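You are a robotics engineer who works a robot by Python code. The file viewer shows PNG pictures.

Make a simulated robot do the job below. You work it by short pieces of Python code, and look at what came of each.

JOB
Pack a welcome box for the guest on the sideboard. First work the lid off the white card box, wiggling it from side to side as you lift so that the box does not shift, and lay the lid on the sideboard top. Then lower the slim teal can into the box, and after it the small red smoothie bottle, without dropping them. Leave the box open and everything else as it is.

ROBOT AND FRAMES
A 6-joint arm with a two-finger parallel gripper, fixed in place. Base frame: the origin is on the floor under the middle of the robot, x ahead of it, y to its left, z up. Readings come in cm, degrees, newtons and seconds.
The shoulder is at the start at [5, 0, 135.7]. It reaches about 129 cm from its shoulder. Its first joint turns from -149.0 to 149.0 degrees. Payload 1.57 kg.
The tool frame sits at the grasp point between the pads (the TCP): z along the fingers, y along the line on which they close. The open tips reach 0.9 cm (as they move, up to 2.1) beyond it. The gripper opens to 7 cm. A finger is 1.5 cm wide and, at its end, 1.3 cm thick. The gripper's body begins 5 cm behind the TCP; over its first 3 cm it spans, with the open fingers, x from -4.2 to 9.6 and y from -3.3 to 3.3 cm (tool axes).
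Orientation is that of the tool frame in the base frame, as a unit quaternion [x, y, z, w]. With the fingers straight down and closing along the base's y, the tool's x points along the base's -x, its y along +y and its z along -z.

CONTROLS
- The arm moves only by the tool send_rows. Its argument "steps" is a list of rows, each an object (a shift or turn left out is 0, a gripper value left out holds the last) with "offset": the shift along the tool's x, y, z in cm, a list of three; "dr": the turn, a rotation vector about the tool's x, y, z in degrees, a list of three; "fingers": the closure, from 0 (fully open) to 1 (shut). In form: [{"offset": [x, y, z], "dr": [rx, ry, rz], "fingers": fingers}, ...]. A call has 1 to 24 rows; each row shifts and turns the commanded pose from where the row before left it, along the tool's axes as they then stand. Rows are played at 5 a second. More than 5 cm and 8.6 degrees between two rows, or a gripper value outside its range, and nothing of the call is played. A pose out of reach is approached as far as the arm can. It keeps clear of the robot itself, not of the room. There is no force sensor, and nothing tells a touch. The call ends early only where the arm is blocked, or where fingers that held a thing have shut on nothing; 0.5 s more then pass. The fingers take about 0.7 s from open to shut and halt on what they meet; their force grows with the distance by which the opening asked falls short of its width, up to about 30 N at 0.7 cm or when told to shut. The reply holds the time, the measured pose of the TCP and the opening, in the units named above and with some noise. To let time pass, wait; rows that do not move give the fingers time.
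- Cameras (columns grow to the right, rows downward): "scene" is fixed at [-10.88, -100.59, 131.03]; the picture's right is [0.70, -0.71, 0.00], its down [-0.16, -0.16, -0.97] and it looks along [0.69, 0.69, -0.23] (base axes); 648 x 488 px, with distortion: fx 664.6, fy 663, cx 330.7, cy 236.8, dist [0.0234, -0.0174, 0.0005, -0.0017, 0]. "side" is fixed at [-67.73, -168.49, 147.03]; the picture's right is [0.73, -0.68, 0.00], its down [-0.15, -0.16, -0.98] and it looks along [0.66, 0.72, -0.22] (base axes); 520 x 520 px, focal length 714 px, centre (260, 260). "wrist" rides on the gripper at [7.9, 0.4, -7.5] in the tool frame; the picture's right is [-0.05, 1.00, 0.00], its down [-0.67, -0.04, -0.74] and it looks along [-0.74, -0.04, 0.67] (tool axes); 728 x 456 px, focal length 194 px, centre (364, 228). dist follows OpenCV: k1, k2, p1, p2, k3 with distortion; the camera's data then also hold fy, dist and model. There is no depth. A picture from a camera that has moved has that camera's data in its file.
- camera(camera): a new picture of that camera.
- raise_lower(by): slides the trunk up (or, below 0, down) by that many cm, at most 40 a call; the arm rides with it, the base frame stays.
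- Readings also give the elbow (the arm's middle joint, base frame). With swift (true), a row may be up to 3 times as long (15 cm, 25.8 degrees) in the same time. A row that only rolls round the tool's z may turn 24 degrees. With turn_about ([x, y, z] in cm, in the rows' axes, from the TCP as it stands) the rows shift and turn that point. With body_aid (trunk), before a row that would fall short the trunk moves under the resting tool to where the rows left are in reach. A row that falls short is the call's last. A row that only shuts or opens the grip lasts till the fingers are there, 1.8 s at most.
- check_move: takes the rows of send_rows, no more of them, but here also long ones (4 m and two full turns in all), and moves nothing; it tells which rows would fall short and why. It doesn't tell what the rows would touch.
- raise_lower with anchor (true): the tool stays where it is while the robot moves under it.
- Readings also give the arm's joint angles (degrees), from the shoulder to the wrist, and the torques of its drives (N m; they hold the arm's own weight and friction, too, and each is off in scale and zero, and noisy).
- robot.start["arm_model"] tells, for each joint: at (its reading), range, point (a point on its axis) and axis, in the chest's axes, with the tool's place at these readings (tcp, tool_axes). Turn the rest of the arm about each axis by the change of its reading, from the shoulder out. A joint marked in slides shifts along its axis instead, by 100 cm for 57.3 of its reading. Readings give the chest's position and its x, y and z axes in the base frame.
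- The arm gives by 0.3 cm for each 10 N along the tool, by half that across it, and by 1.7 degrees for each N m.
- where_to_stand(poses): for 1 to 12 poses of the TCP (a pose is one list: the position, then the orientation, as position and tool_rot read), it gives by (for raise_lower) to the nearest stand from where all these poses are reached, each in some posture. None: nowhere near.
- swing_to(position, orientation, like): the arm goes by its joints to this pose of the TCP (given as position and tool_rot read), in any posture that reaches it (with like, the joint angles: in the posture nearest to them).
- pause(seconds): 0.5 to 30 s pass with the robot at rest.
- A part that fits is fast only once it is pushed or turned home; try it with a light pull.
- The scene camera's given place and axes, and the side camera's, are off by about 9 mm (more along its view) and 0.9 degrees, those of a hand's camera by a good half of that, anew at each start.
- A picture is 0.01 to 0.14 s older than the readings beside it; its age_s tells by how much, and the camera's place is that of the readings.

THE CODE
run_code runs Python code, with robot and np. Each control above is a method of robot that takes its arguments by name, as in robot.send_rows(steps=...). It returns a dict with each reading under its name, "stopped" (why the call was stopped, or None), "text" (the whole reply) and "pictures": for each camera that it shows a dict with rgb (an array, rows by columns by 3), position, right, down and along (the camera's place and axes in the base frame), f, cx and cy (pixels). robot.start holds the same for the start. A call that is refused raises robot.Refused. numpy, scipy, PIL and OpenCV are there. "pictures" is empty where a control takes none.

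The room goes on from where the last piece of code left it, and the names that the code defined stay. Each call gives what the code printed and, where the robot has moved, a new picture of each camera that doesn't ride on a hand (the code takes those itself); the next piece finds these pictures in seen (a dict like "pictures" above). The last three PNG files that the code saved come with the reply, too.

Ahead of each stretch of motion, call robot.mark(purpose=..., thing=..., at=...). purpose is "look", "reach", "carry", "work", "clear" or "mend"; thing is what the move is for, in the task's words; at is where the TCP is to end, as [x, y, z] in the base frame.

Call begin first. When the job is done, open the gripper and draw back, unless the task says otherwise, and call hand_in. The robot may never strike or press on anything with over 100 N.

Request:
begin()

```text
The code runs in /workdir/runs/start0.
time_s: 0.0
position: [68.48, -34.24, 117.1]
tool_rot: [-0.001, 1.0, 0.0, 0.0]
opening: 6.97
joint angles: [28.4, 0.0, 6.9, 6.9, 0.0, -90.0, -28.4]
joint torques: [-0.35, 0.08, -0.23, -0.35, 0.02, 0.01, 0.01]
elbow: [59.62, -29.54, 135.54]
trunk travel left (down, up): [-85.2, 11.8]
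chest position: [-0.05, 0.01, 135.74]
chest axes: [[1.0, 0.0, 0.0001], [0.0, 1.0, 0.0], [-0.0001, 0.0, 1.0]]
at 0 s; pictures: scene, side
```

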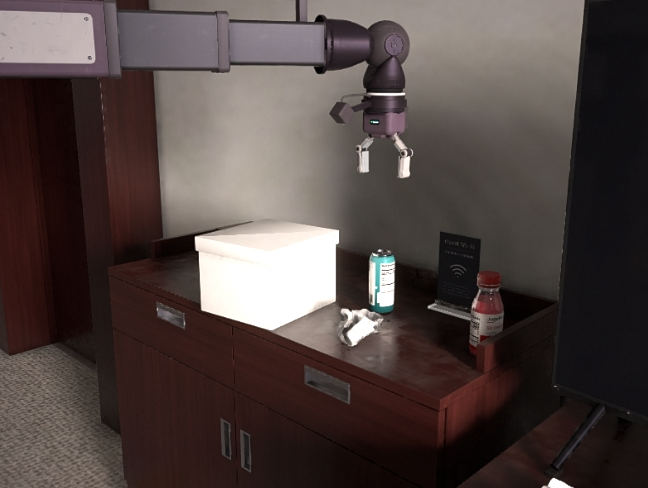

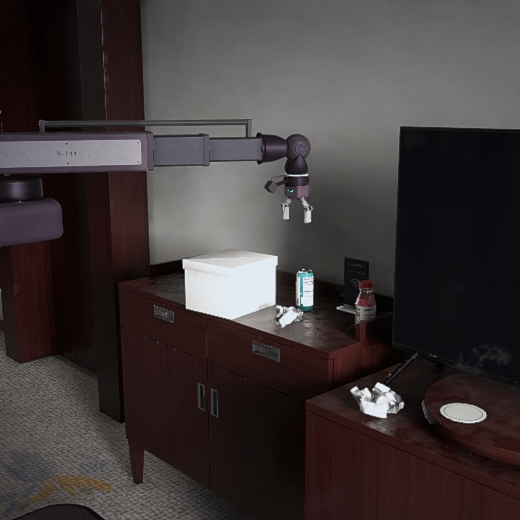

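```python
import json, cv2
from PIL import Image
print(robot.start.keys())
print(robot.start["arm_model"])
print(robot.start["text"])
P={}
for c in ["scene","side","wrist"]:
    r=robot.camera(camera=c)
    p=r["pictures"][c]; P[c]=p
    print(c,{k:v for k,v in p.items() if k!='rgb'})
def save(p,name,box=None,s=2,gamma=1.0):
    im=p['rgb'] if isinstance(p,dict) else p
    if box: im=im[box[1]:box[3],box[0]:box[2]]
    im=(255*(im/255.)**gamma).astype(np.uint8)
    im=cv2.resize(im,None,fx=s,fy=s,interpolation=cv2.INTER_CUBIC)
    Image.fromarray(im).save(name)
save(P['scene'],'a.png',(90,180,580,440),3,0.7)
save(P['side'],'b.png',(100,220,420,380),4,0.7)
save(P['wrist'],'c.png',None,2,0.7)
```

```text
dict_keys(['stopped', 'text', 'time_s', 'position', 'tool_rot', 'opening', 'joint angles', 'joint torques', 'elbow', 'trunk travel left (down, up)', 'chest position', 'chest axes', 'pictures', 'arm_model'])
{'at': [28.36, 0.01, 6.9, 6.9, 0.0, -90.0, -28.35], 'range': [[-147.0, 147.0], [0.0, 0.0], [0.0, 18.0], [0.0, 18.0], [-164.0, 164.0], [-115.0, 115.0], [-172.0, 172.0]], 'point': [[5.01, 0.0, -10.98], [5.01, 0.0, 0.02], [47.29, -22.82, 0.01], [59.65, -29.49, 0.01], [59.65, -29.49, 0.01], [68.45, -34.24, 0.01], [68.45, -34.24, -6.49]], 'axis': [[-0.0001, 0.0, -1.0], [0.0, 0.0, 0.0], [0.88, -0.4749, 0.0], [0.88, -0.4749, 0.0], [0.88, -0.4749, 0.0], [-0.4749, -0.88, 0.0001], [-0.0001, -0.0001, -1.0]], 'slides': [False, False, True, True, False, False, False], 'tcp': [68.45, -34.24, -18.6], 'tool_axes': [[-1.0, 0.0001, 0.0001], [0.0, 1.0, -0.0001], [-0.0001, -0.0001, -1.0]]}
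time_s: 0.0
position: [68.48, -34.24, 117.1]
tool_rot: [-0.001, 1.0, 0.0, 0.0]
opening: 6.97
joint angles: [28.4, 0.0, 6.9, 6.9, 0.0, -90.0, -28.4]
joint torques: [-0.35, 0.08, -0.23, -0.35, 0.02, 0.01, 0.01]
elbow: [59.62, -29.54, 135.54]
trunk travel left (down, up): [-85.2, 11.8]
chest position: [-0.05, 0.01, 135.74]
chest axes: [[1.0, 0.0, 0.0001], [0.0, 1.0, 0.0], [-0.0001, 0.0, 1.0]]
scene {'position': array([ -10.88, -100.59,  131.03]), 'right': array([ 0.7046, -0.7096,  0.    ]), 'down': array([-0.1619, -0.1607, -0.9736]), 'along': array([ 0.6909,  0.686 , -0.2281]), 'f': 664.6, 'cx': 330.7, 'cy': 236.8, 'fy': 663.0, 'dist': array([ 0.0234, -0.0174,  0.0005, -0.0017,  0.    ]), 'model': 'radial', 'age_s': 0.086}
side {'position': array([ -67.73, -168.49,  147.03]), 'right': array([ 0.7324, -0.6809,  0.    ]), 'down': array([-0.1467, -0.1578, -0.9765]), 'along': array([ 0.6649,  0.7152, -0.2154]), 'f': 714.3, 'cx': 260.0, 'cy': 260.0, 'age_s': 0.071}
wrist {'position': array([ 60.48, -33.95, 124.65]), 'right': array([5.280e-02, 9.986e-01, 1.000e-04]), 'down': array([ 0.6661, -0.0352,  0.745 ]), 'along': array([ 0.7439, -0.0393, -0.6671]), 'f': 193.8, 'cx': 364.0, 'cy': 228.0, 'age_s': 0.046}
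at 0 s; pictures: a.png, b.png, c.png
```

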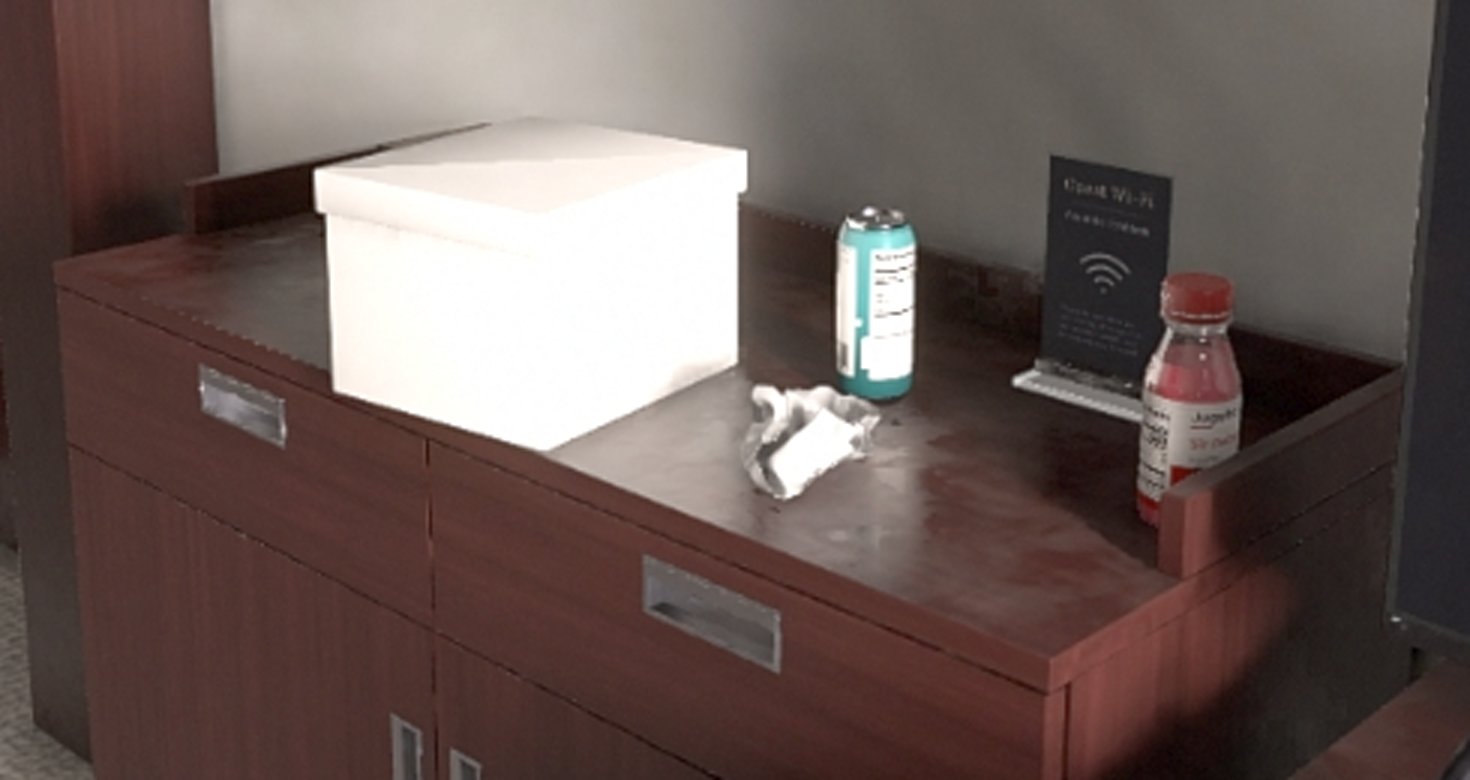

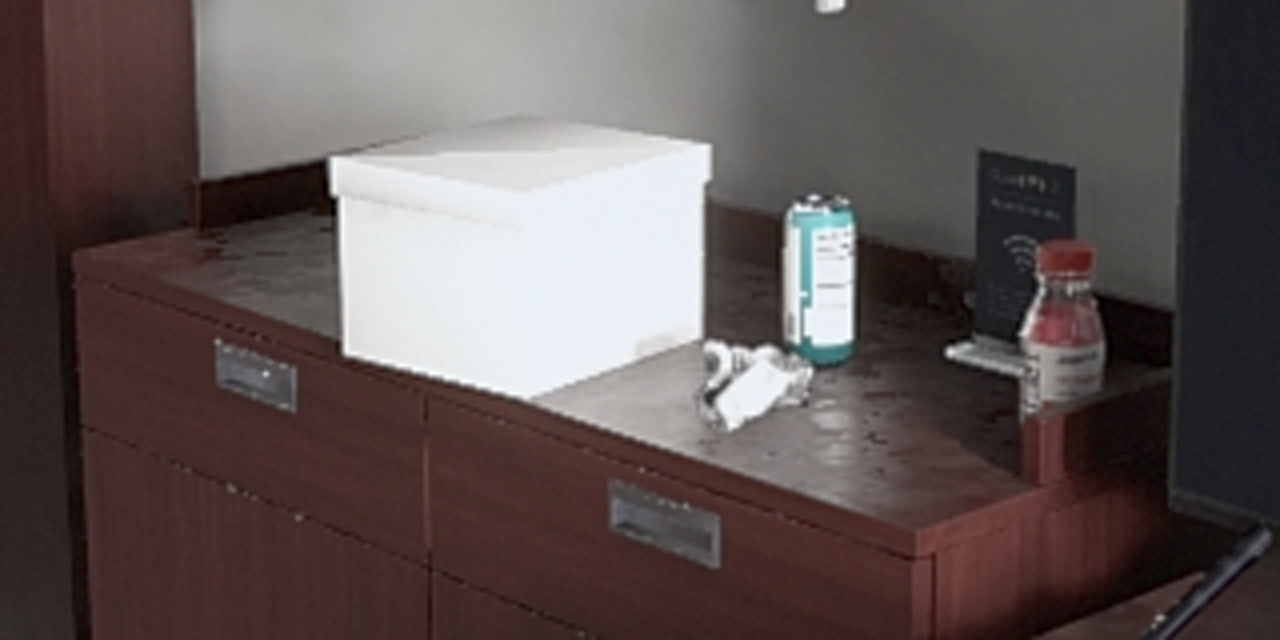

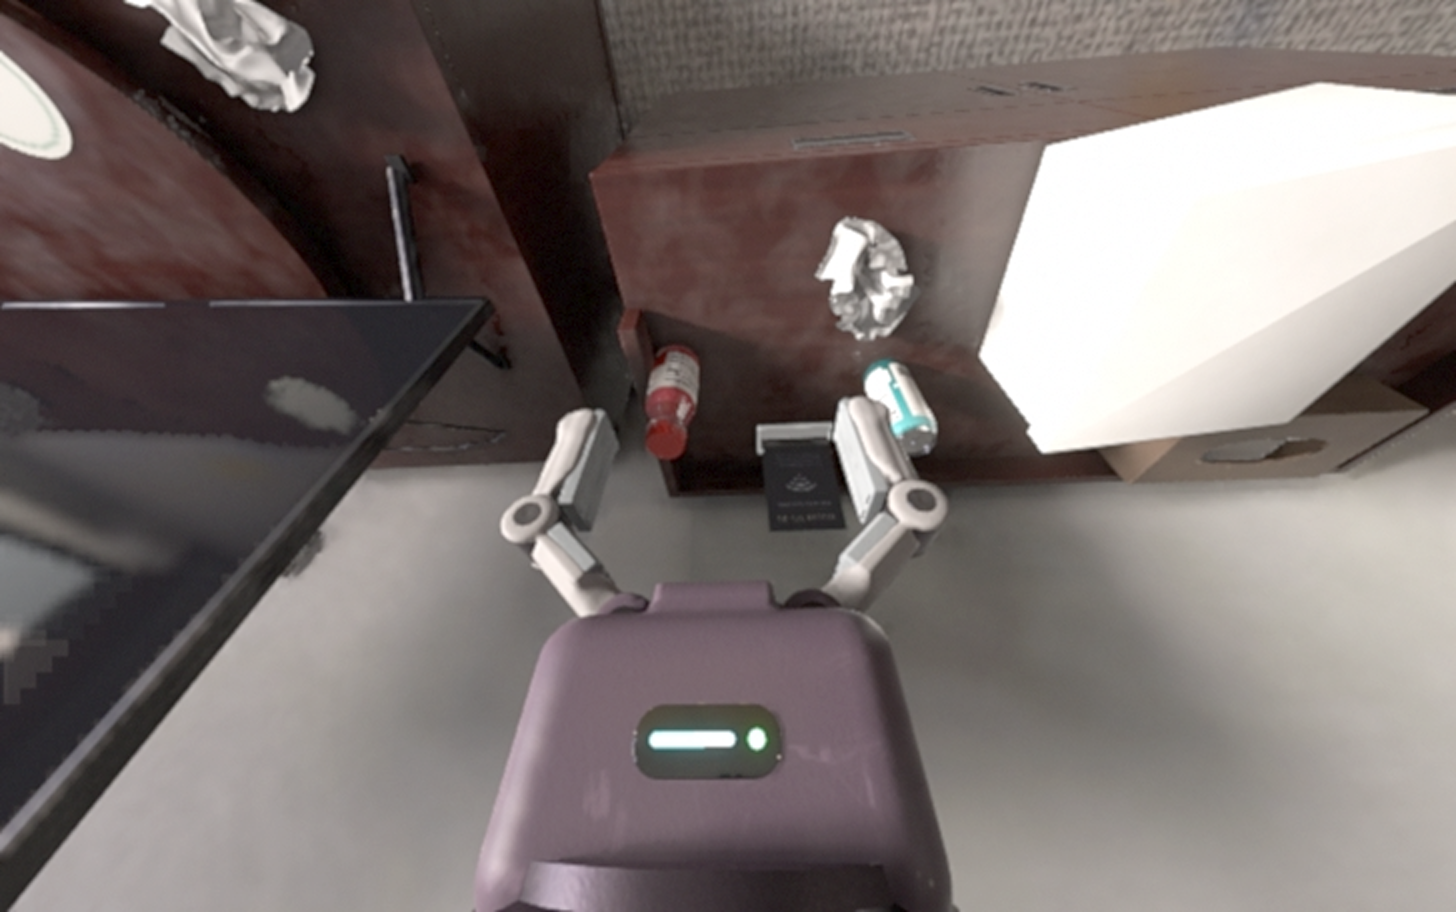

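```python
def avg(c,n=6):
    ims=[]
    for i in range(n):
        p=robot.camera(camera=c)["pictures"][c]; ims.append(p['rgb'].astype(float))
    p=dict(p); p['rgb']=np.mean(ims,0); return p
for c in P: P[c]=avg(c)
def crop(p,name,box,s=5,gamma=1.0,grid=10,pts=None,lines=None):
    im=p['rgb'][box[1]:box[3],box[0]:box[2]]
    im=(255*(np.clip(im,0,255)/255.)**gamma).astype(np.uint8)
    im=cv2.resize(im,None,fx=s,fy=s,interpolation=cv2.INTER_CUBIC).copy()
    T=lambda u,v:(int(round((u-box[0]+.5)*s-.5)),int(round((v-box[1]+.5)*s-.5)))
    if grid:
        for u in range((box[0]//grid+1)*grid,box[2],grid):
            x,_=T(u,0); cv2.line(im,(x,0),(x,8),(0,255,0),1)
            if u%(2*grid)==0: cv2.putText(im,str(u),(x-12,20),0,0.4,(0,200,0),1)
        for v in range((box[1]//grid+1)*grid,box[3],grid):
            _,y=T(0,v); cv2.line(im,(0,y),(8,y),(0,255,0),1)
            if v%(2*grid)==0: cv2.putText(im,str(v),(10,y+4),0,0.4,(0,200,0),1)
    if pts is not None:
        for q in pts: cv2.circle(im,T(*q),3,(255,0,255),1)
    if lines is not None:
        for a,b in lines: cv2.line(im,T(*a),T(*b),(0,120,255),1)
    Image.fromarray(im).save(name)
crop(P['scene'],'a.png',(180,205,360,345),7,2.5)
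crop(P['side'],'b.png',(170,240,290,330),10,2.0)
crop(P['wrist'],'c.png',(470,20,728,260),5,1.0)
```

```text
at 0 s; pictures: a.png, b.png, c.png
```

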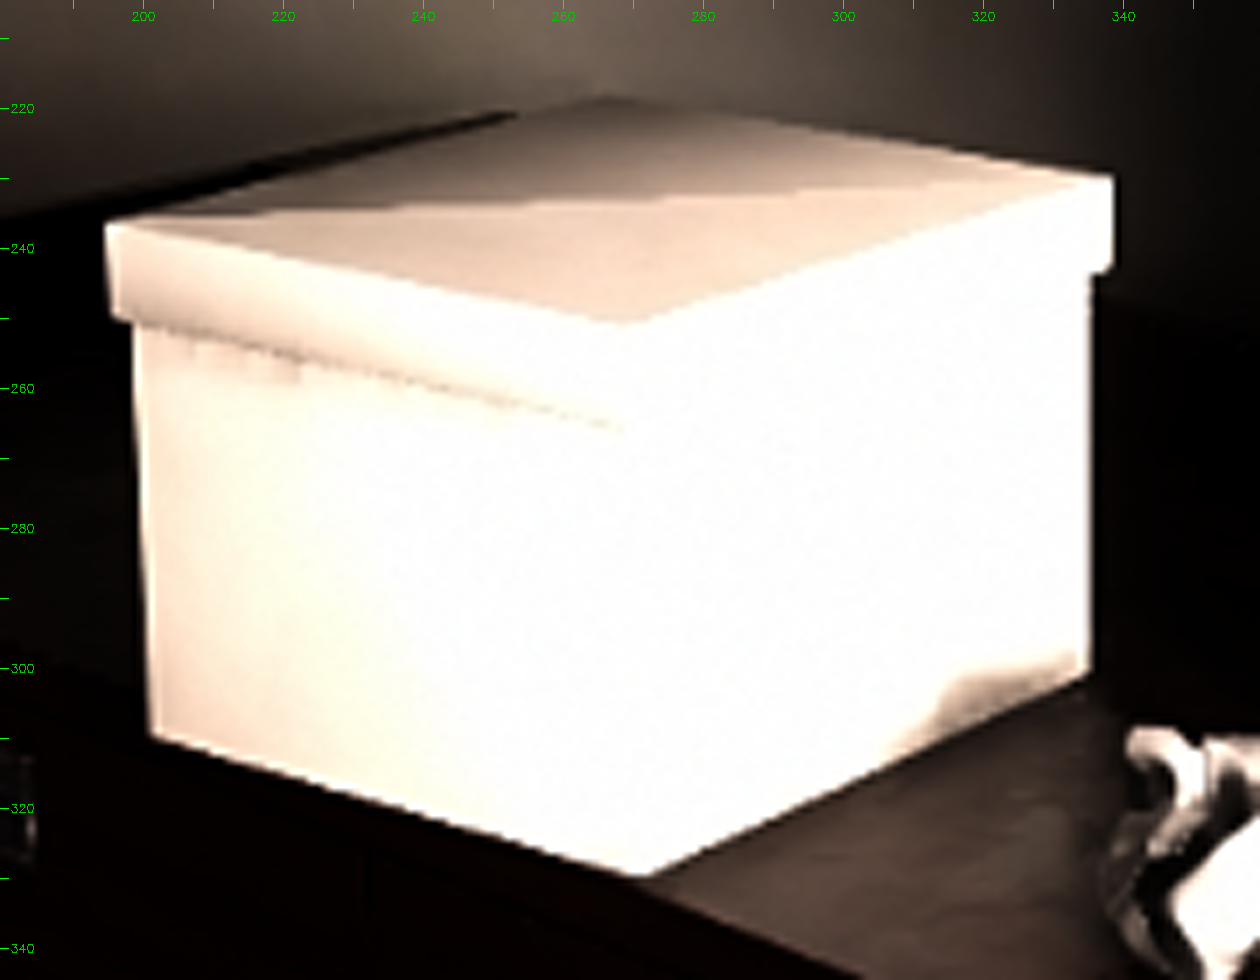

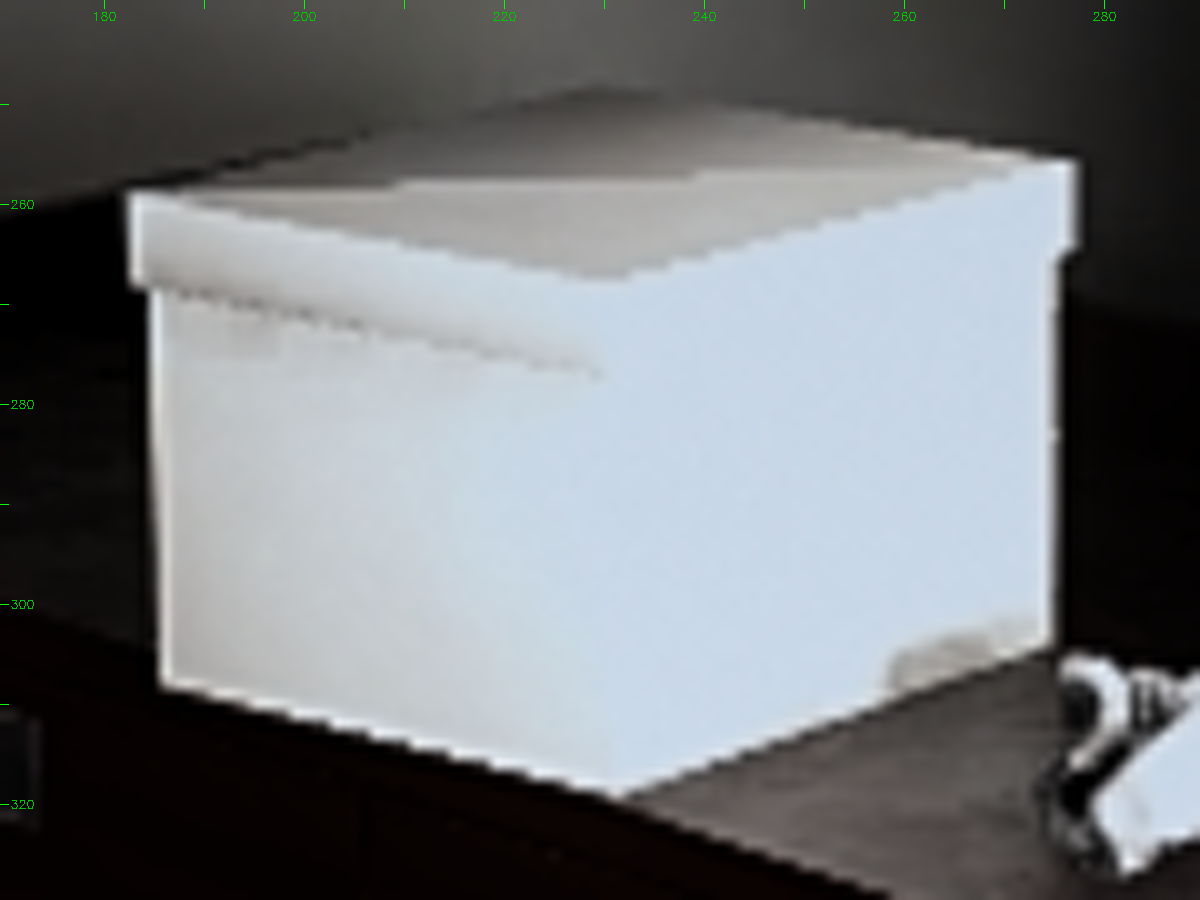

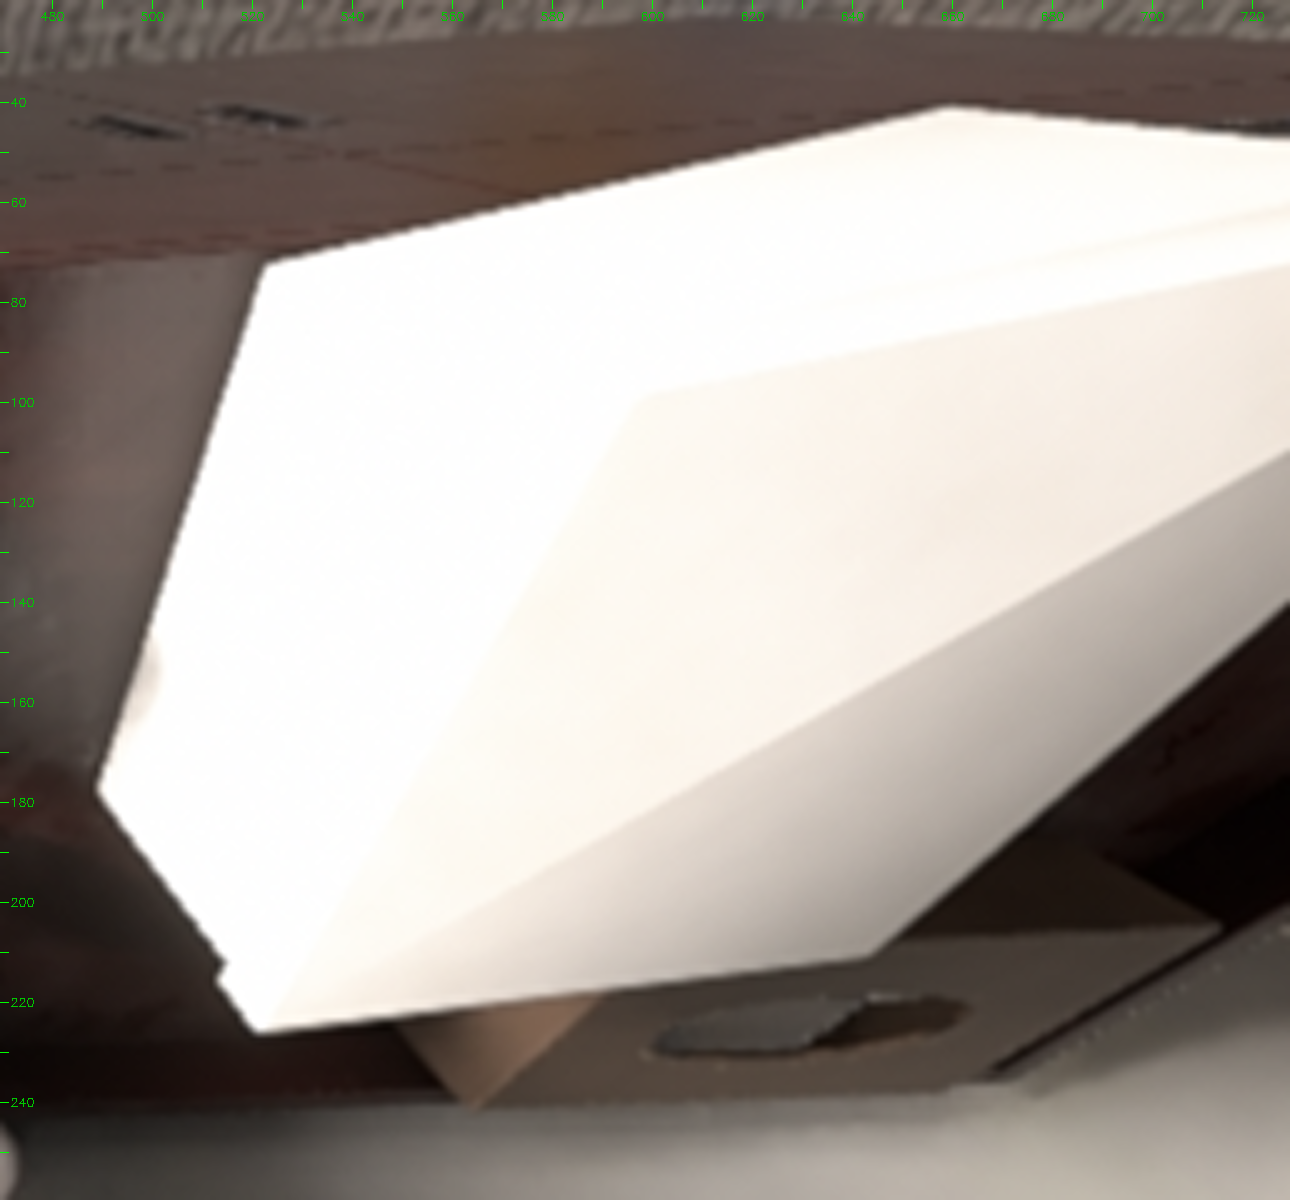

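```python
crop(P['scene'],'a.png',(330,220,570,420),5,0.6)
crop(P['side'],'b.png',(265,250,405,370),8,0.6)
crop(P['wrist'],'c.png',(280,65,490,280),5,0.6)
```

```text
at 0 s; pictures: a.png, b.png, c.png
```

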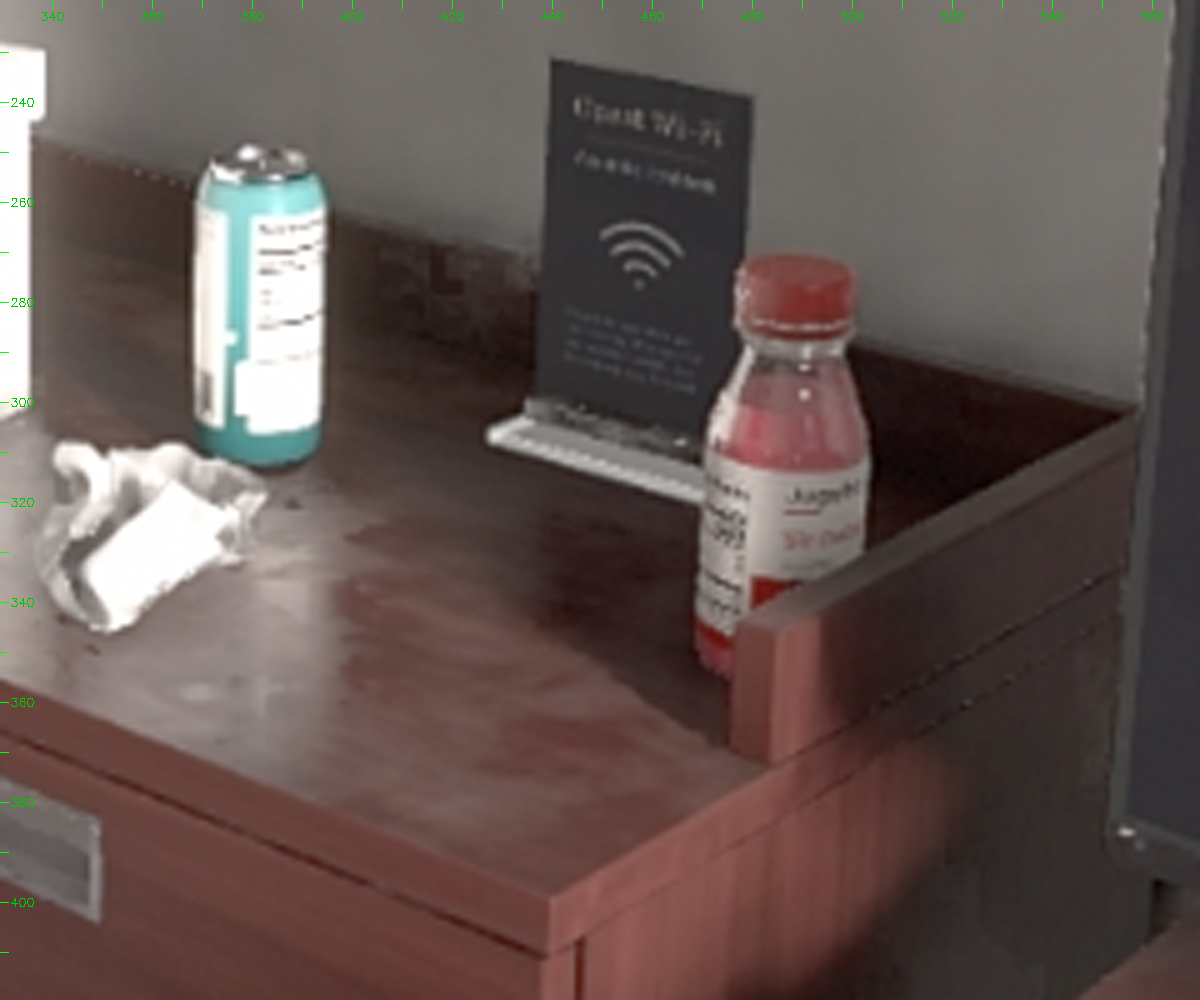

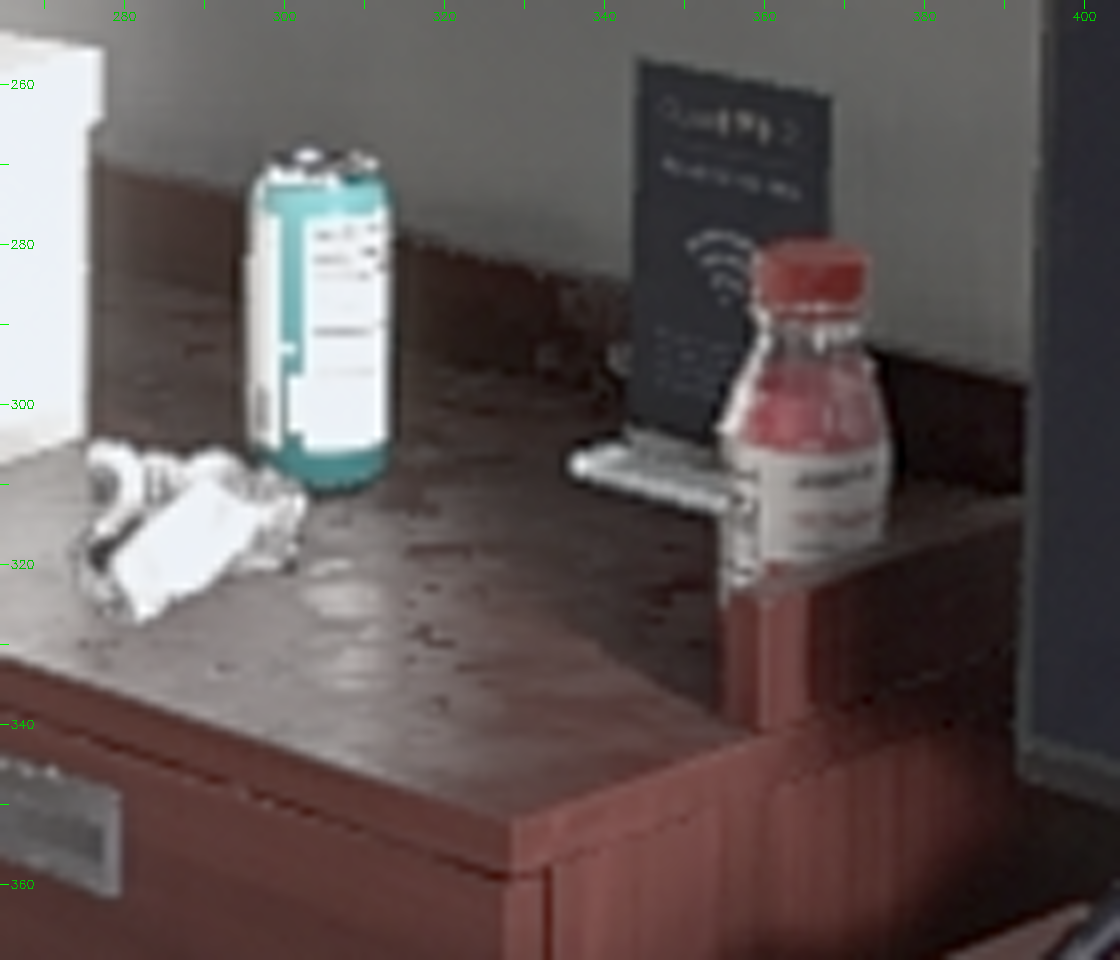

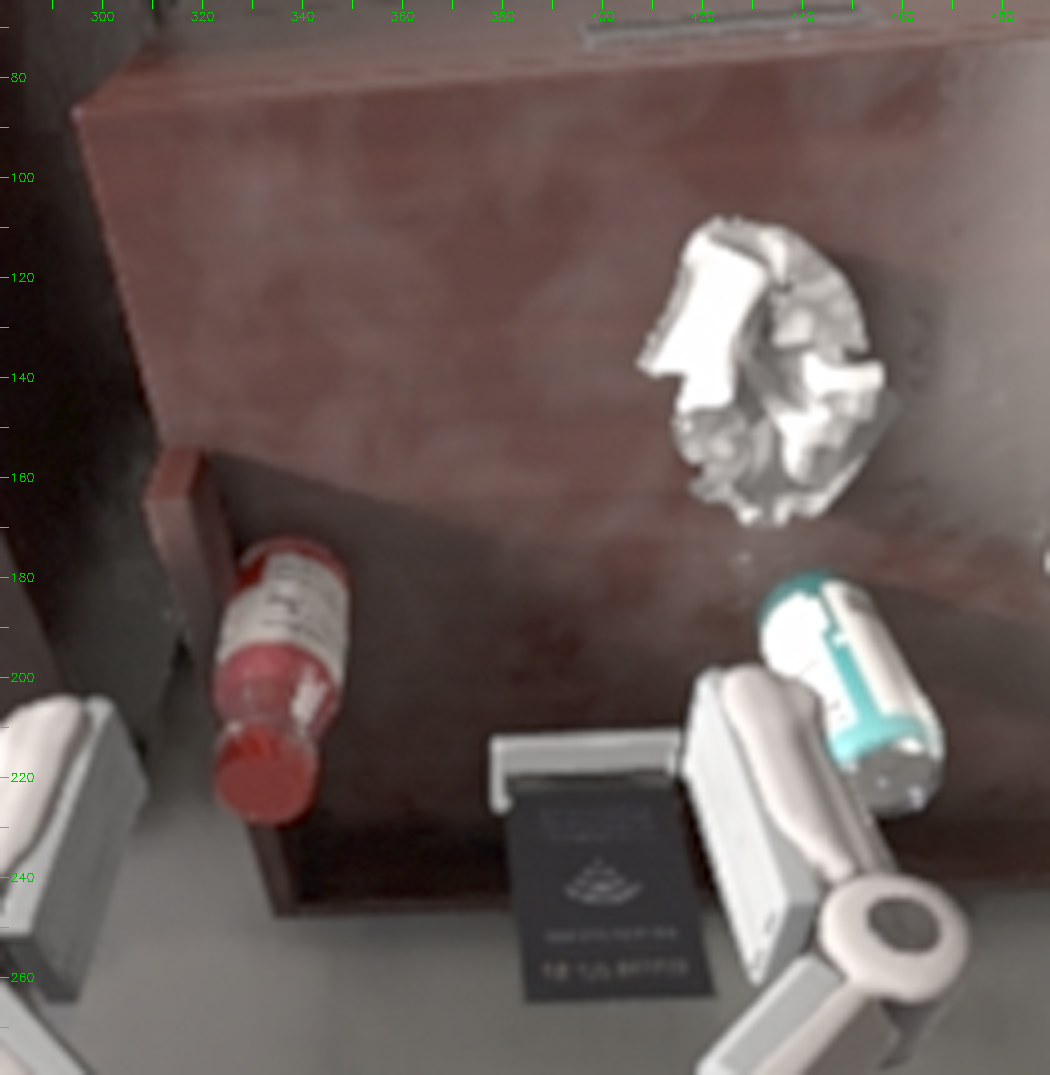

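```python
crop(P['scene'],'a.png',(320,10,430,190),6,0.7)
crop(P['side'],'b.png',(255,125,325,230),10,0.7)
crop(P['scene'],'c.png',(95,205,275,345),7,0.5)
```

```text
at 0 s; pictures: a.png, b.png, c.png
```

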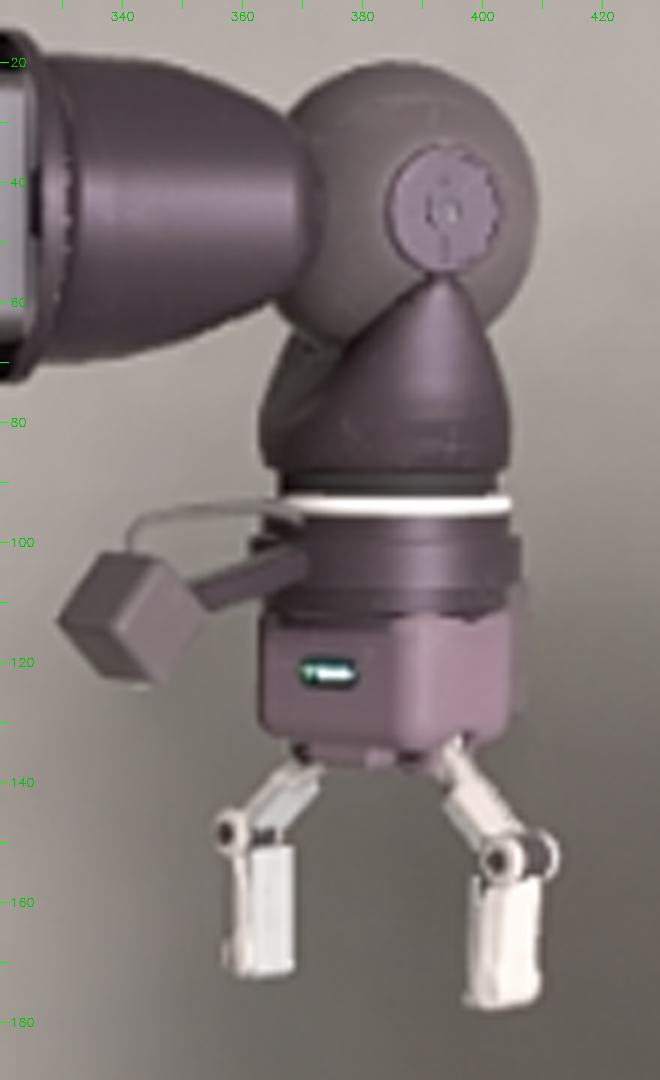

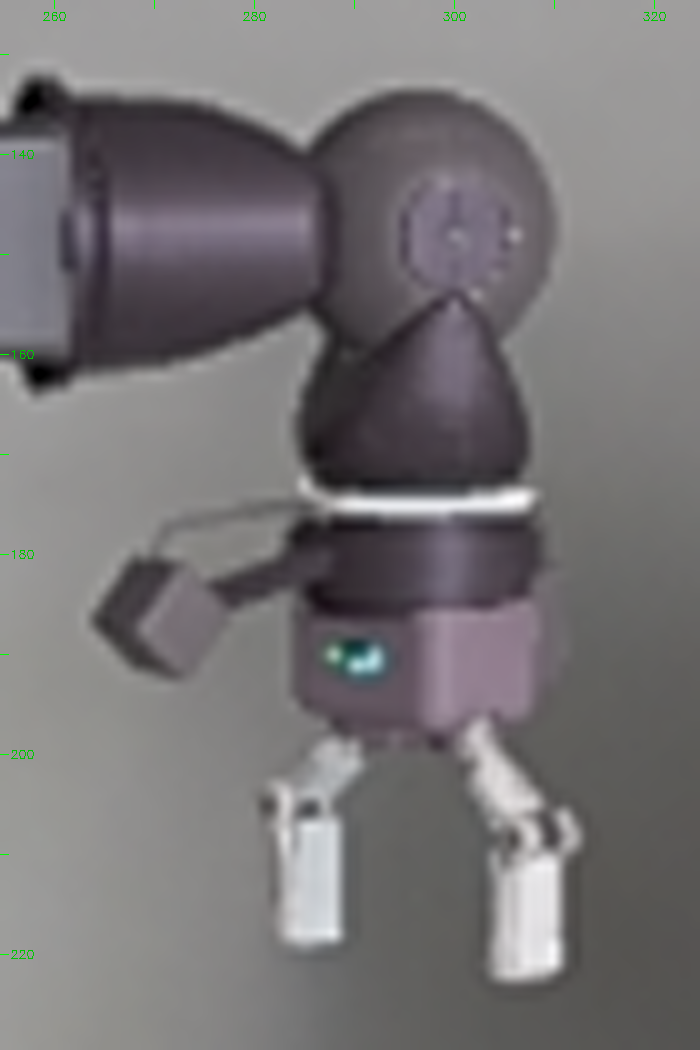

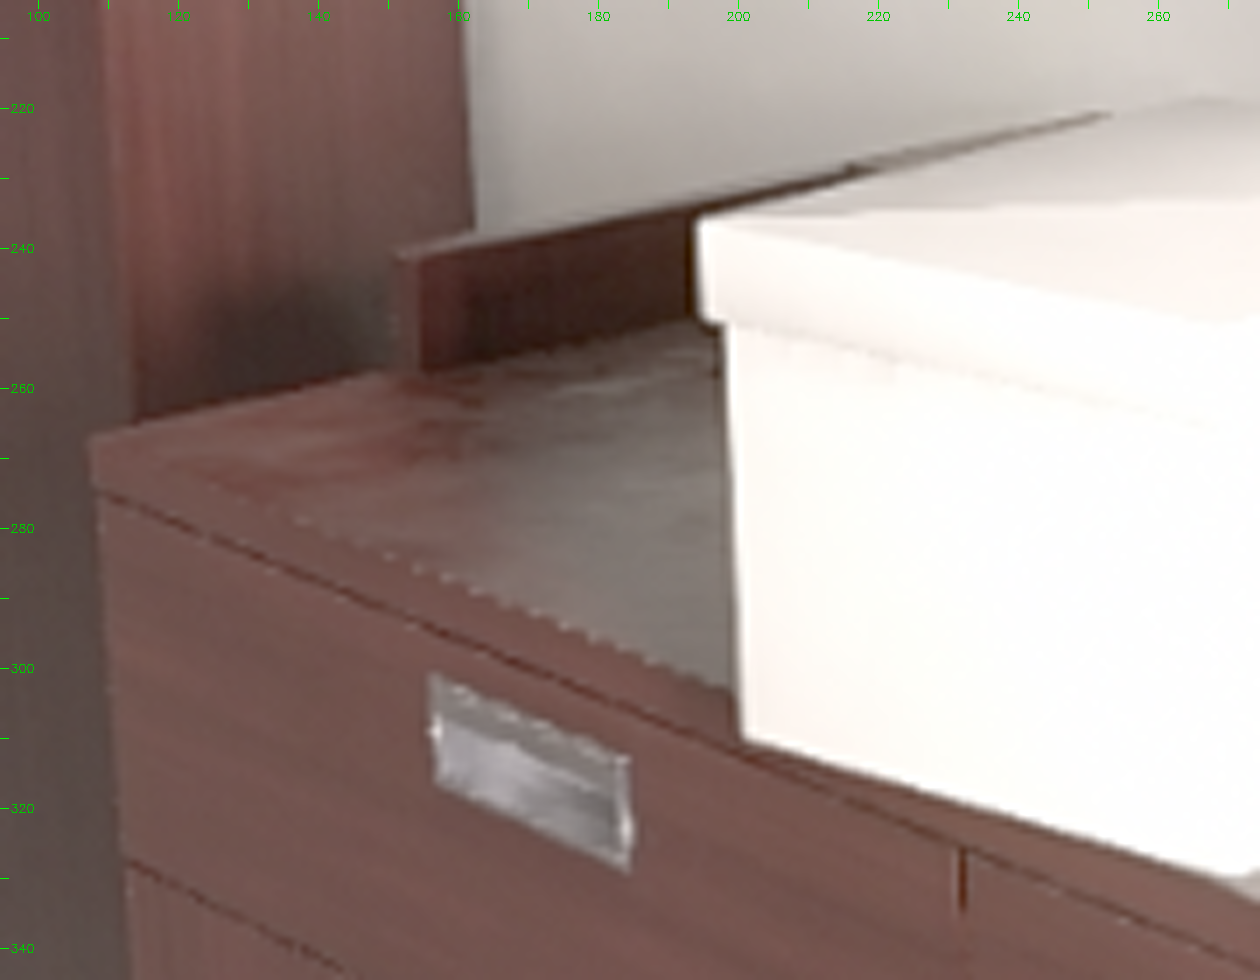

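```python
from scipy.spatial.transform import Rotation as Rot, Slerp
from scipy.optimize import least_squares
np.set_printoptions(precision=2,suppress=True,linewidth=150)
def camR(p): 
    M=np.array([p['right'],p['down'],p['along']]).T
    u,_,vt=np.linalg.svd(M); return u@vt
def corr(p,d):
    R=camR(p); q=dict(p); q['position']=np.array(p['position'])+R@d[:3]
    R2=R@Rot.from_rotvec(np.radians(d[3:6])).as_matrix()
    q['right'],q['down'],q['along']=R2.T; return q
def proj(p,X):
    X=np.array(X,float); c=(X-p['position'])@np.array([p['right'],p['down'],p['along']]).T
    x=c[...,0]/c[...,2]; y=c[...,1]/c[...,2]
    if 'dist' in p:
        k1,k2,p1,p2,k3=p['dist']; r2=x*x+y*y; k=1+k1*r2+k2*r2*r2
        x,y=x*k+2*p1*x*y+p2*(r2+2*x*x), y*k+p1*(r2+2*y*y)+2*p2*x*y
    return np.stack([p['f']*x+p['cx']-.5,p.get('fy',p['f'])*y+p['cy']-.5],-1)
def ray(p,uv):
    x=(uv[0]+.5-p['cx'])/p['f']; y=(uv[1]+.5-p['cy'])/p.get('fy',p['f'])
    if 'dist' in p:
        x,y=cv2.undistortPoints(np.array([[[x,y]]],float),np.eye(3),p['dist'])[0,0]
    d=x*p['right']+y*p['down']+p['along']; return d/np.linalg.norm(d)
def onz(p,uv,z):
    d=ray(p,uv); return p['position']+d*(z-p['position'][2])/d[2]
obs={'scene':dict(lFL=(194.6,236.4),lFR=(269.1,251),lBR=(338.7,229.7),lBL=(266.7,218.1),sFL=(195.4,250),sFR=(269.1,266),sBR=(338.7,242.9),bFL=(201,310),bFR=(271,330.1),bBR=(335.4,300.6),
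 tFR=(439.8,399.4),sgL=(439.8,231.2),sgR=(480.4,238.8),cap=(488.8,273.2),can=(382,252),rF=(484.8,345.2),rB=(557.2,301.2),sph=(385.8,44.1),fL=(362.9,171.6),fR=(403.4,176.4),tFL=(107.4,267)),
 'side':dict(lFL=(182.5,258.7),lFR=(230.8,267.6),lBR=(277.3,255.6),lBL=(229.6,248.1),sFL=(182.7,268.3),sFR=(230.8,277),sBR=(277.3,264.5),bFL=(185.6,308.3),bFR=(231.1,319.4),bBR=(275,304.1),
 tFR=(328.7,352.1),sgL=(344.3,256.8),sgR=(368.7,261.6),cap=(366.1,280.8),can=(304.8,269.9),rF=(359.8,324.6),sph=(296.8,146.8),fL=(285.7,218.7),fR=(307.3,222.3),tFL=(118.4,282.6)),
 'wrist':dict(bFR=(522.4,72.6),bFL=(659.6,40.6),bBR=(489,178),lBR=(520.8,226.4),sBR=(513,216),lFR=(598.6,99),lBL=(644,210.6),tFR=(294.8,87),sgL=(422.8,263.8),sgR=(384.8,265),cap=(332.2,221.6),can=(458.2,221),rF=(308.8,164.2),rB=(334.6,248))}
free=['sgL','sgR','cap','can']
def boxpts(b):
    cx,cy,yaw,L,W,l,w,zt,zl,sk=b
    c,s=np.cos(np.radians(yaw)),np.sin(np.radians(yaw)); ex=np.array([c,s,0]); ey=np.array([-s,c,0]); o=np.array([cx,cy,0]); Z=np.array([0,0,1.])
    D={}
    for n,(i,j) in dict(FL=(-1,1),FR=(-1,-1),BR=(1,-1),BL=(1,1)).items():
        D['l'+n]=o+i*L/2*ex+j*W/2*ey+Z*zl; D['s'+n]=D['l'+n]-Z*sk; D['b'+n]=o+i*l/2*ex+j*w/2*ey+Z*zt
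    return D
def model(x):
    D=boxpts(x[18:28]); zt=x[25]
    for i,n in enumerate(free): D[n]=x[28+3*i:31+3*i]
    D['tFR']=np.r_[x[40:42],zt]; D['tFL']=np.r_[x[42:44],zt]; D['rF']=np.r_[x[44:46],x[48]]; D['rB']=np.r_[x[46:48],x[48]]
    D['sph']=np.array([68.45,-34.24,135.72]); D['fL']=np.array([68.45,-34.24+4.1,116.2]); D['fR']=np.array([68.45,-34.24-4.1,116.2])
    return D
def res(x,pr=False):
    D=model(x); r=[]
    for i,c in enumerate(['scene','side','wrist']):
        d=x[6*i:6*i+6]; p=corr(P[c],d); k=0.55 if c=='wrist' else 1
        r+=list(d/(k*np.array([.5,.5,.8,.55,.55,.55])))
        for n,uv in obs[c].items():
            e=proj(p,D[n])-uv; r+=list(e/0.5)
            if pr: print(c,n,e)
    return np.array(r)
x0=np.r_[np.zeros(18),65,0,0,25,20,24,19,85,100,2.5,90,-25,100,90,-33,100,75,-45,98,75,-15,97,55,-50,55,45,65,-50,95,-50,90]
sol=least_squares(res,x0,loss='soft_l1'); X=sol.x; res(X,True)
sd=np.sqrt(np.diag(np.linalg.inv(sol.jac.T@sol.jac)))
print(X[:18].reshape(3,6)); print(X[18:28]); print(sd[18:28])
for k,v in model(X).items(): print(k,v)
CD={c:X[6*i:6*i+6] for i,c in enumerate(['scene','side','wrist'])}
C={c:corr(P[c],CD[c]) for c in CD}
```

```text
scene lFL [-0.24 -0.47]
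scene lFR [ 0.58 -0.01]
scene lBR [-0.1  -0.22]
scene lBL [ 0.15 -0.35]
scene sFL [-0.38 -0.11]
scene sFR [0.88 0.15]
scene sBR [-0.17 -0.04]
scene bFL [-0.32  0.14]
scene bFR [0.   0.34]
scene bBR [0.19 0.35]
scene tFR [ 0.08 -0.37]
scene sgL [ 0.14 -0.01]
scene sgR [-0.13  0.2 ]
scene cap [-0.11  0.06]
scene can [-0.29 -0.04]
scene rF [-0.12  0.07]
scene rB [0.38 0.1 ]
scene sph [-0.42  0.1 ]
scene fL [ 0.21 -0.33]
scene fR [-0.01  0.19]
scene tFL [0.19 0.06]
side lFL [-0.1   0.11]
side lFR [0.14 0.16]
side lBR [-0.1  -0.11]
side lBL [ 0.05 -0.29]
side sFL [-0.05 -0.3 ]
side sFR [0.27 0.46]
side sBR [-0.11  0.01]
side bFL [ 0.01 -0.13]
side bFR [ 0.38 -0.06]
side bBR [ 0.35 -0.02]
side tFR [0.25 0.08]
side sgL [-0.14 -0.  ]
side sgR [-0.09  0.06]
side cap [-0.39  0.56]
side can [-0.13  0.23]
side rF [-0.09 -0.78]
side sph [0.06 0.2 ]
side fL [-0.02 -0.08]
side fR [ 0.07 -0.19]
side tFL [-0.3  -0.03]
wrist bFR [ 0.72 -0.03]
wrist bFL [0.05 0.29]
wrist bBR [ 0.15 -0.2 ]
wrist lBR [ 0.88 -0.17]
wrist sBR [ 0.92 -0.23]
wrist lFR [-0.51 -0.51]
wrist lBL [-0.74  0.31]
wrist tFR [ 0.07 -0.26]
wrist sgL [ 0.05 -0.03]
wrist sgR [-0.15  0.48]
wrist cap [-0.23  1.02]
wrist can [-0.27  0.3 ]
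wrist rF [-0.25  0.16]
wrist rB [ 3.38 -1.04]
[[-0.18  0.   -0.3  -0.4   0.43 -0.01]
 [ 0.25  0.09  1.    0.19 -0.56  0.12]
 [ 0.23 -0.03 -0.34  0.07 -0.01  0.32]]
[78.37  5.48  8.38 22.81 20.74 21.97 19.89 82.01 98.46  3.02]
[0.39 0.48 0.26 0.17 0.16 0.17 0.15 0.27 0.19 0.07]
lFL [65.58 14.08 98.46]
sFL [65.58 14.08 95.44]
bFL [66.05 13.72 82.01]
lFR [68.6  -6.45 98.46]
sFR [68.6  -6.45 95.44]
bFR [68.95 -5.96 82.01]
lBR [91.17 -3.12 98.46]
sBR [91.17 -3.12 95.44]
bBR [90.69 -2.76 82.01]
lBL [88.14 17.4  98.46]
sBL [88.14 17.4  95.44]
bBL [87.79 16.92 82.01]
sgL [103.7  -21.    98.95]
sgR [104.12 -30.63  98.83]
cap [ 89.16 -41.8   97.12]
can [ 92.35 -14.48  95.28]
tFR [ 68.68 -46.57  82.01]
tFL [68.24 58.64 82.01]
rF [ 81.29 -46.48  87.19]
rB [111.13 -44.8   87.19]
sph [ 68.45 -34.24 135.72]
fL [ 68.45 -30.14 116.2 ]
fR [ 68.45 -38.34 116.2 ]
at 0 s; pictures: none, as the robot has not moved
```

```python
B=X[18:28].copy(); yaw=B[2]
ex=np.array([np.cos(np.radians(yaw)),np.sin(np.radians(yaw)),0]); ey=np.array([-ex[1],ex[0],0]); Z=np.array([0,0,1.])
def Rh(head,pitch=0):
    h=np.radians(head); z=np.array([np.cos(h),np.sin(h),0]); x=np.array([np.sin(h),-np.cos(h),0])
    z=z*np.cos(np.radians(pitch))-Z*np.sin(np.radians(pitch))
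    return Rot.from_matrix(np.array([x,np.cross(z,x),z]).T)
cur=[np.array(robot.start['position']),Rot.from_quat(robot.start['tool_rot'])]
def rows_from(poses,start=None):
    p,R=start or cur; out=[]
    for q in poses:
        row=dict(offset=[float(v) for v in R.inv().apply(q[0]-p)],dr=[float(v) for v in np.degrees((R.inv()*q[1]).as_rotvec())])
        if len(q)>2 and q[2] is not None: row['fingers']=float(q[2])
        out.append(row); p,R=q[0],q[1]
    return out
faceL=np.r_[B[:2],B[8]-B[9]/2]+ey*B[4]/2
Rg=Rh(yaw-90); print(faceL,Rg.as_matrix())
print(robot.check_move(steps=[dict(offset=[0,0,20])])['text'])
print(robot.check_move(steps=rows_from([(faceL+ey*10+Z*10,Rg),(faceL+ey*7,Rg),(faceL+ey*1.6,Rg),(faceL+ey*1.6+Z*6,Rg),(np.array([66.3,37,103]),Rh(0)),(np.array([66.3,37,83.5]),Rh(0)),(np.array([62,37,83.5]),Rh(0))]))['text'])
print(robot.where_to_stand(poses=[list(faceL+ey*1.6)+list(Rg.as_quat())])['text'])
faceF=np.r_[B[:2],B[8]-B[9]/2]-ex*B[3]/2
print(robot.where_to_stand(poses=[list(faceF-ex*1.6)+list(Rh(yaw).as_quat())])['text'])
for z in (88,90,92,94):
    print(z,[onz(C['wrist'],uv,z) for uv in [(714,205),(564,241.5),(659,237)]], onz(C['scene'],(216,228.5),z))
print([onz(C['wrist'],uv,82) for uv in [(672,182)]])
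print(onz(C['scene'],(154.6,257.4),82),onz(C['scene'],(196,258),82))
```

```text
[76.86 15.74 96.95] [[-0.99  0.    0.15]
 [-0.15  0.   -0.99]
 [ 0.   -1.    0.  ]]
would fall short: row 1 (row 1: the arm can't take that pose from this posture; short by 19.9 cm and 0.0 degrees; the last pose is in reach with the trunk moved by -20.0 cm; with body_aid the robot looks for a place from which the rows are in reach)
would fall short: row 1, 2, 3, 4, 5, 6, 7 (row 1: the arm can't take that pose from this posture; short by 60.0 cm and 88.0 degrees; no clear posture reaches the last pose from here; with body_aid the robot looks for a place from which the rows are in reach)
by: None
by: None
88 [array([98.12, 53.68, 88.  ]), array([111.57,  26.15,  88.  ]), array([111.04,  53.59,  88.  ])] [99.87 54.16 88.  ]
90 [array([96.06, 48.93, 90.  ]), array([108.78,  22.9 ,  90.  ]), array([108.28,  48.85,  90.  ])] [94.72 46.98 90.  ]
92 [array([94.01, 44.19, 92.  ]), array([106.  ,  19.65,  92.  ]), array([105.52,  44.12,  92.  ])] [89.56 39.79 92.  ]
94 [array([91.95, 39.45, 94.  ]), array([103.21,  16.4 ,  94.  ]), array([102.77,  39.38,  94.  ])] [84.41 32.61 94.  ]
[array([94.9 , 46.22, 82.  ])]
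[81.99 58.38 82.  ] [89.64 49.74 82.  ]
at 0 s; pictures: scene, side
```

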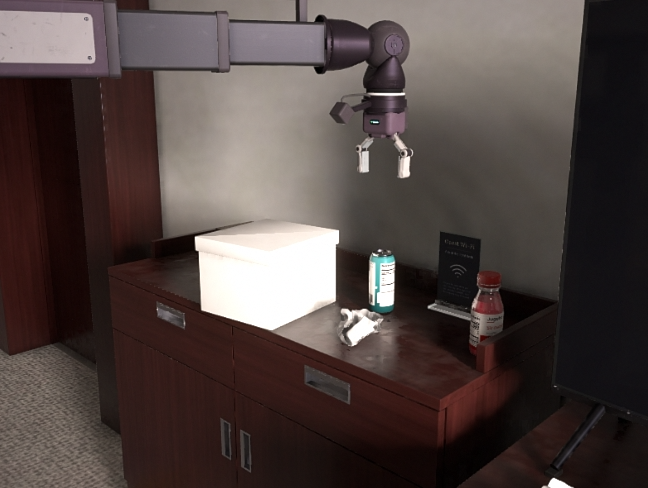

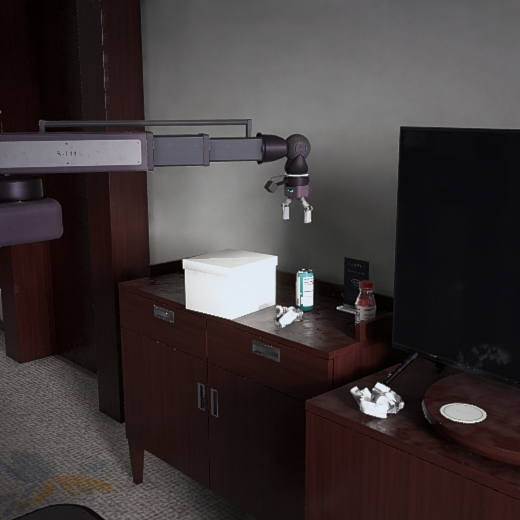

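```python
for dz in (0.3,1,2,3,5,8,-1,-3,-5):
    print(dz,robot.check_move(steps=[dict(offset=[0,0,dz])])['text'])
print(robot.check_move(steps=[dict(offset=[0,0,1])]*20)['text'])
flip=Rot.from_rotvec([0,0,np.pi])
def wts(p,R): return robot.where_to_stand(poses=[[float(v) for v in list(p)+list(R.as_quat())]])['text']
Rd=cur[1]
print('down',wts([78,5,97.1],Rd),wts([78,5,96.0],Rd))
for nm,p,R in [('left',faceL+ey*1.6,Rg),('leftflip',faceL+ey*1.6,Rg*flip),('lay',[66.3,37,83.5],Rh(0)),('layflip',[66.3,37,83.5],Rh(0)*flip),('far',[85,37,95.7],Rh(0)),('far',[85,37,96.9],Rh(0))]:
    print(nm,wts(p,R))
for h in (-80,-75,-70,-60,-45):
    print(h,wts(faceL+ey*1.6,Rh(h)),wts(faceL+ey*1.6,Rh(h)*flip))
```

```text
0.3 every row is in reach
1 would fall short: row 1 (row 1: the arm can't take that pose from this posture; short by 1.0 cm and 0.0 degrees; no clear posture reaches the last pose from here; with body_aid the robot looks for a place from which the rows are in reach)
2 would fall short: row 1 (row 1: the arm can't take that pose from this posture; short by 2.0 cm and 0.0 degrees; no clear posture reaches the last pose from here; with body_aid the robot looks for a place from which the rows are in reach)
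3 would fall short: row 1 (row 1: the arm can't take that pose from this posture; short by 2.9 cm and 0.0 degrees; no clear posture reaches the last pose from here; with body_aid the robot looks for a place from which the rows are in reach)
5 would fall short: row 1 (row 1: the arm can't take that pose from this posture; short by 4.9 cm and 0.0 degrees; the last pose is in reach with the trunk moved by -5.0 cm; with body_aid the robot looks for a place from which the rows are in reach)
8 would fall short: row 1 (row 1: the arm can't take that pose from this posture; short by 7.9 cm and 0.0 degrees; no clear posture reaches the last pose from here; with body_aid the robot looks for a place from which the rows are in reach)
-1 would fall short: row 1 (row 1: the arm can't take that pose from this posture; short by 1.0 cm and 0.0 degrees; no clear posture reaches the last pose from here; with body_aid the robot looks for a place from which the rows are in reach)
-3 would fall short: row 1 (row 1: the arm can't take that pose from this posture; short by 3.1 cm and 0.0 degrees; no clear posture reaches the last pose from here; with body_aid the robot looks for a place from which the rows are in reach)
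-5 would fall short: row 1 (row 1: the arm can't take that pose from this posture; short by 5.1 cm and 0.0 degrees; the last pose is in reach with the trunk moved by 5.0 cm; with body_aid the robot looks for a place from which the rows are in reach)
would fall short: row 1, 2, 3, 4, 5, 6, 7, 8, 9, 10, 11, 12, 13, 14, 15, 16, 17, 18, 19, 20 (row 1: the arm can't take that pose from this posture; short by 1.0 cm and 0.0 degrees; the last pose is in reach with the trunk moved by -20.0 cm; with body_aid the robot looks for a place from which the rows are in reach)
down by: -20.0 by: None
left by: None
leftflip by: None
lay by: None
layflip by: None
far by: -40.0
far by: None
-80 by: None by: None
-75 by: None by: None
-70 by: None by: None
-60 by: None by: None
-45 by: None by: None
at 0 s; pictures: scene, side
```

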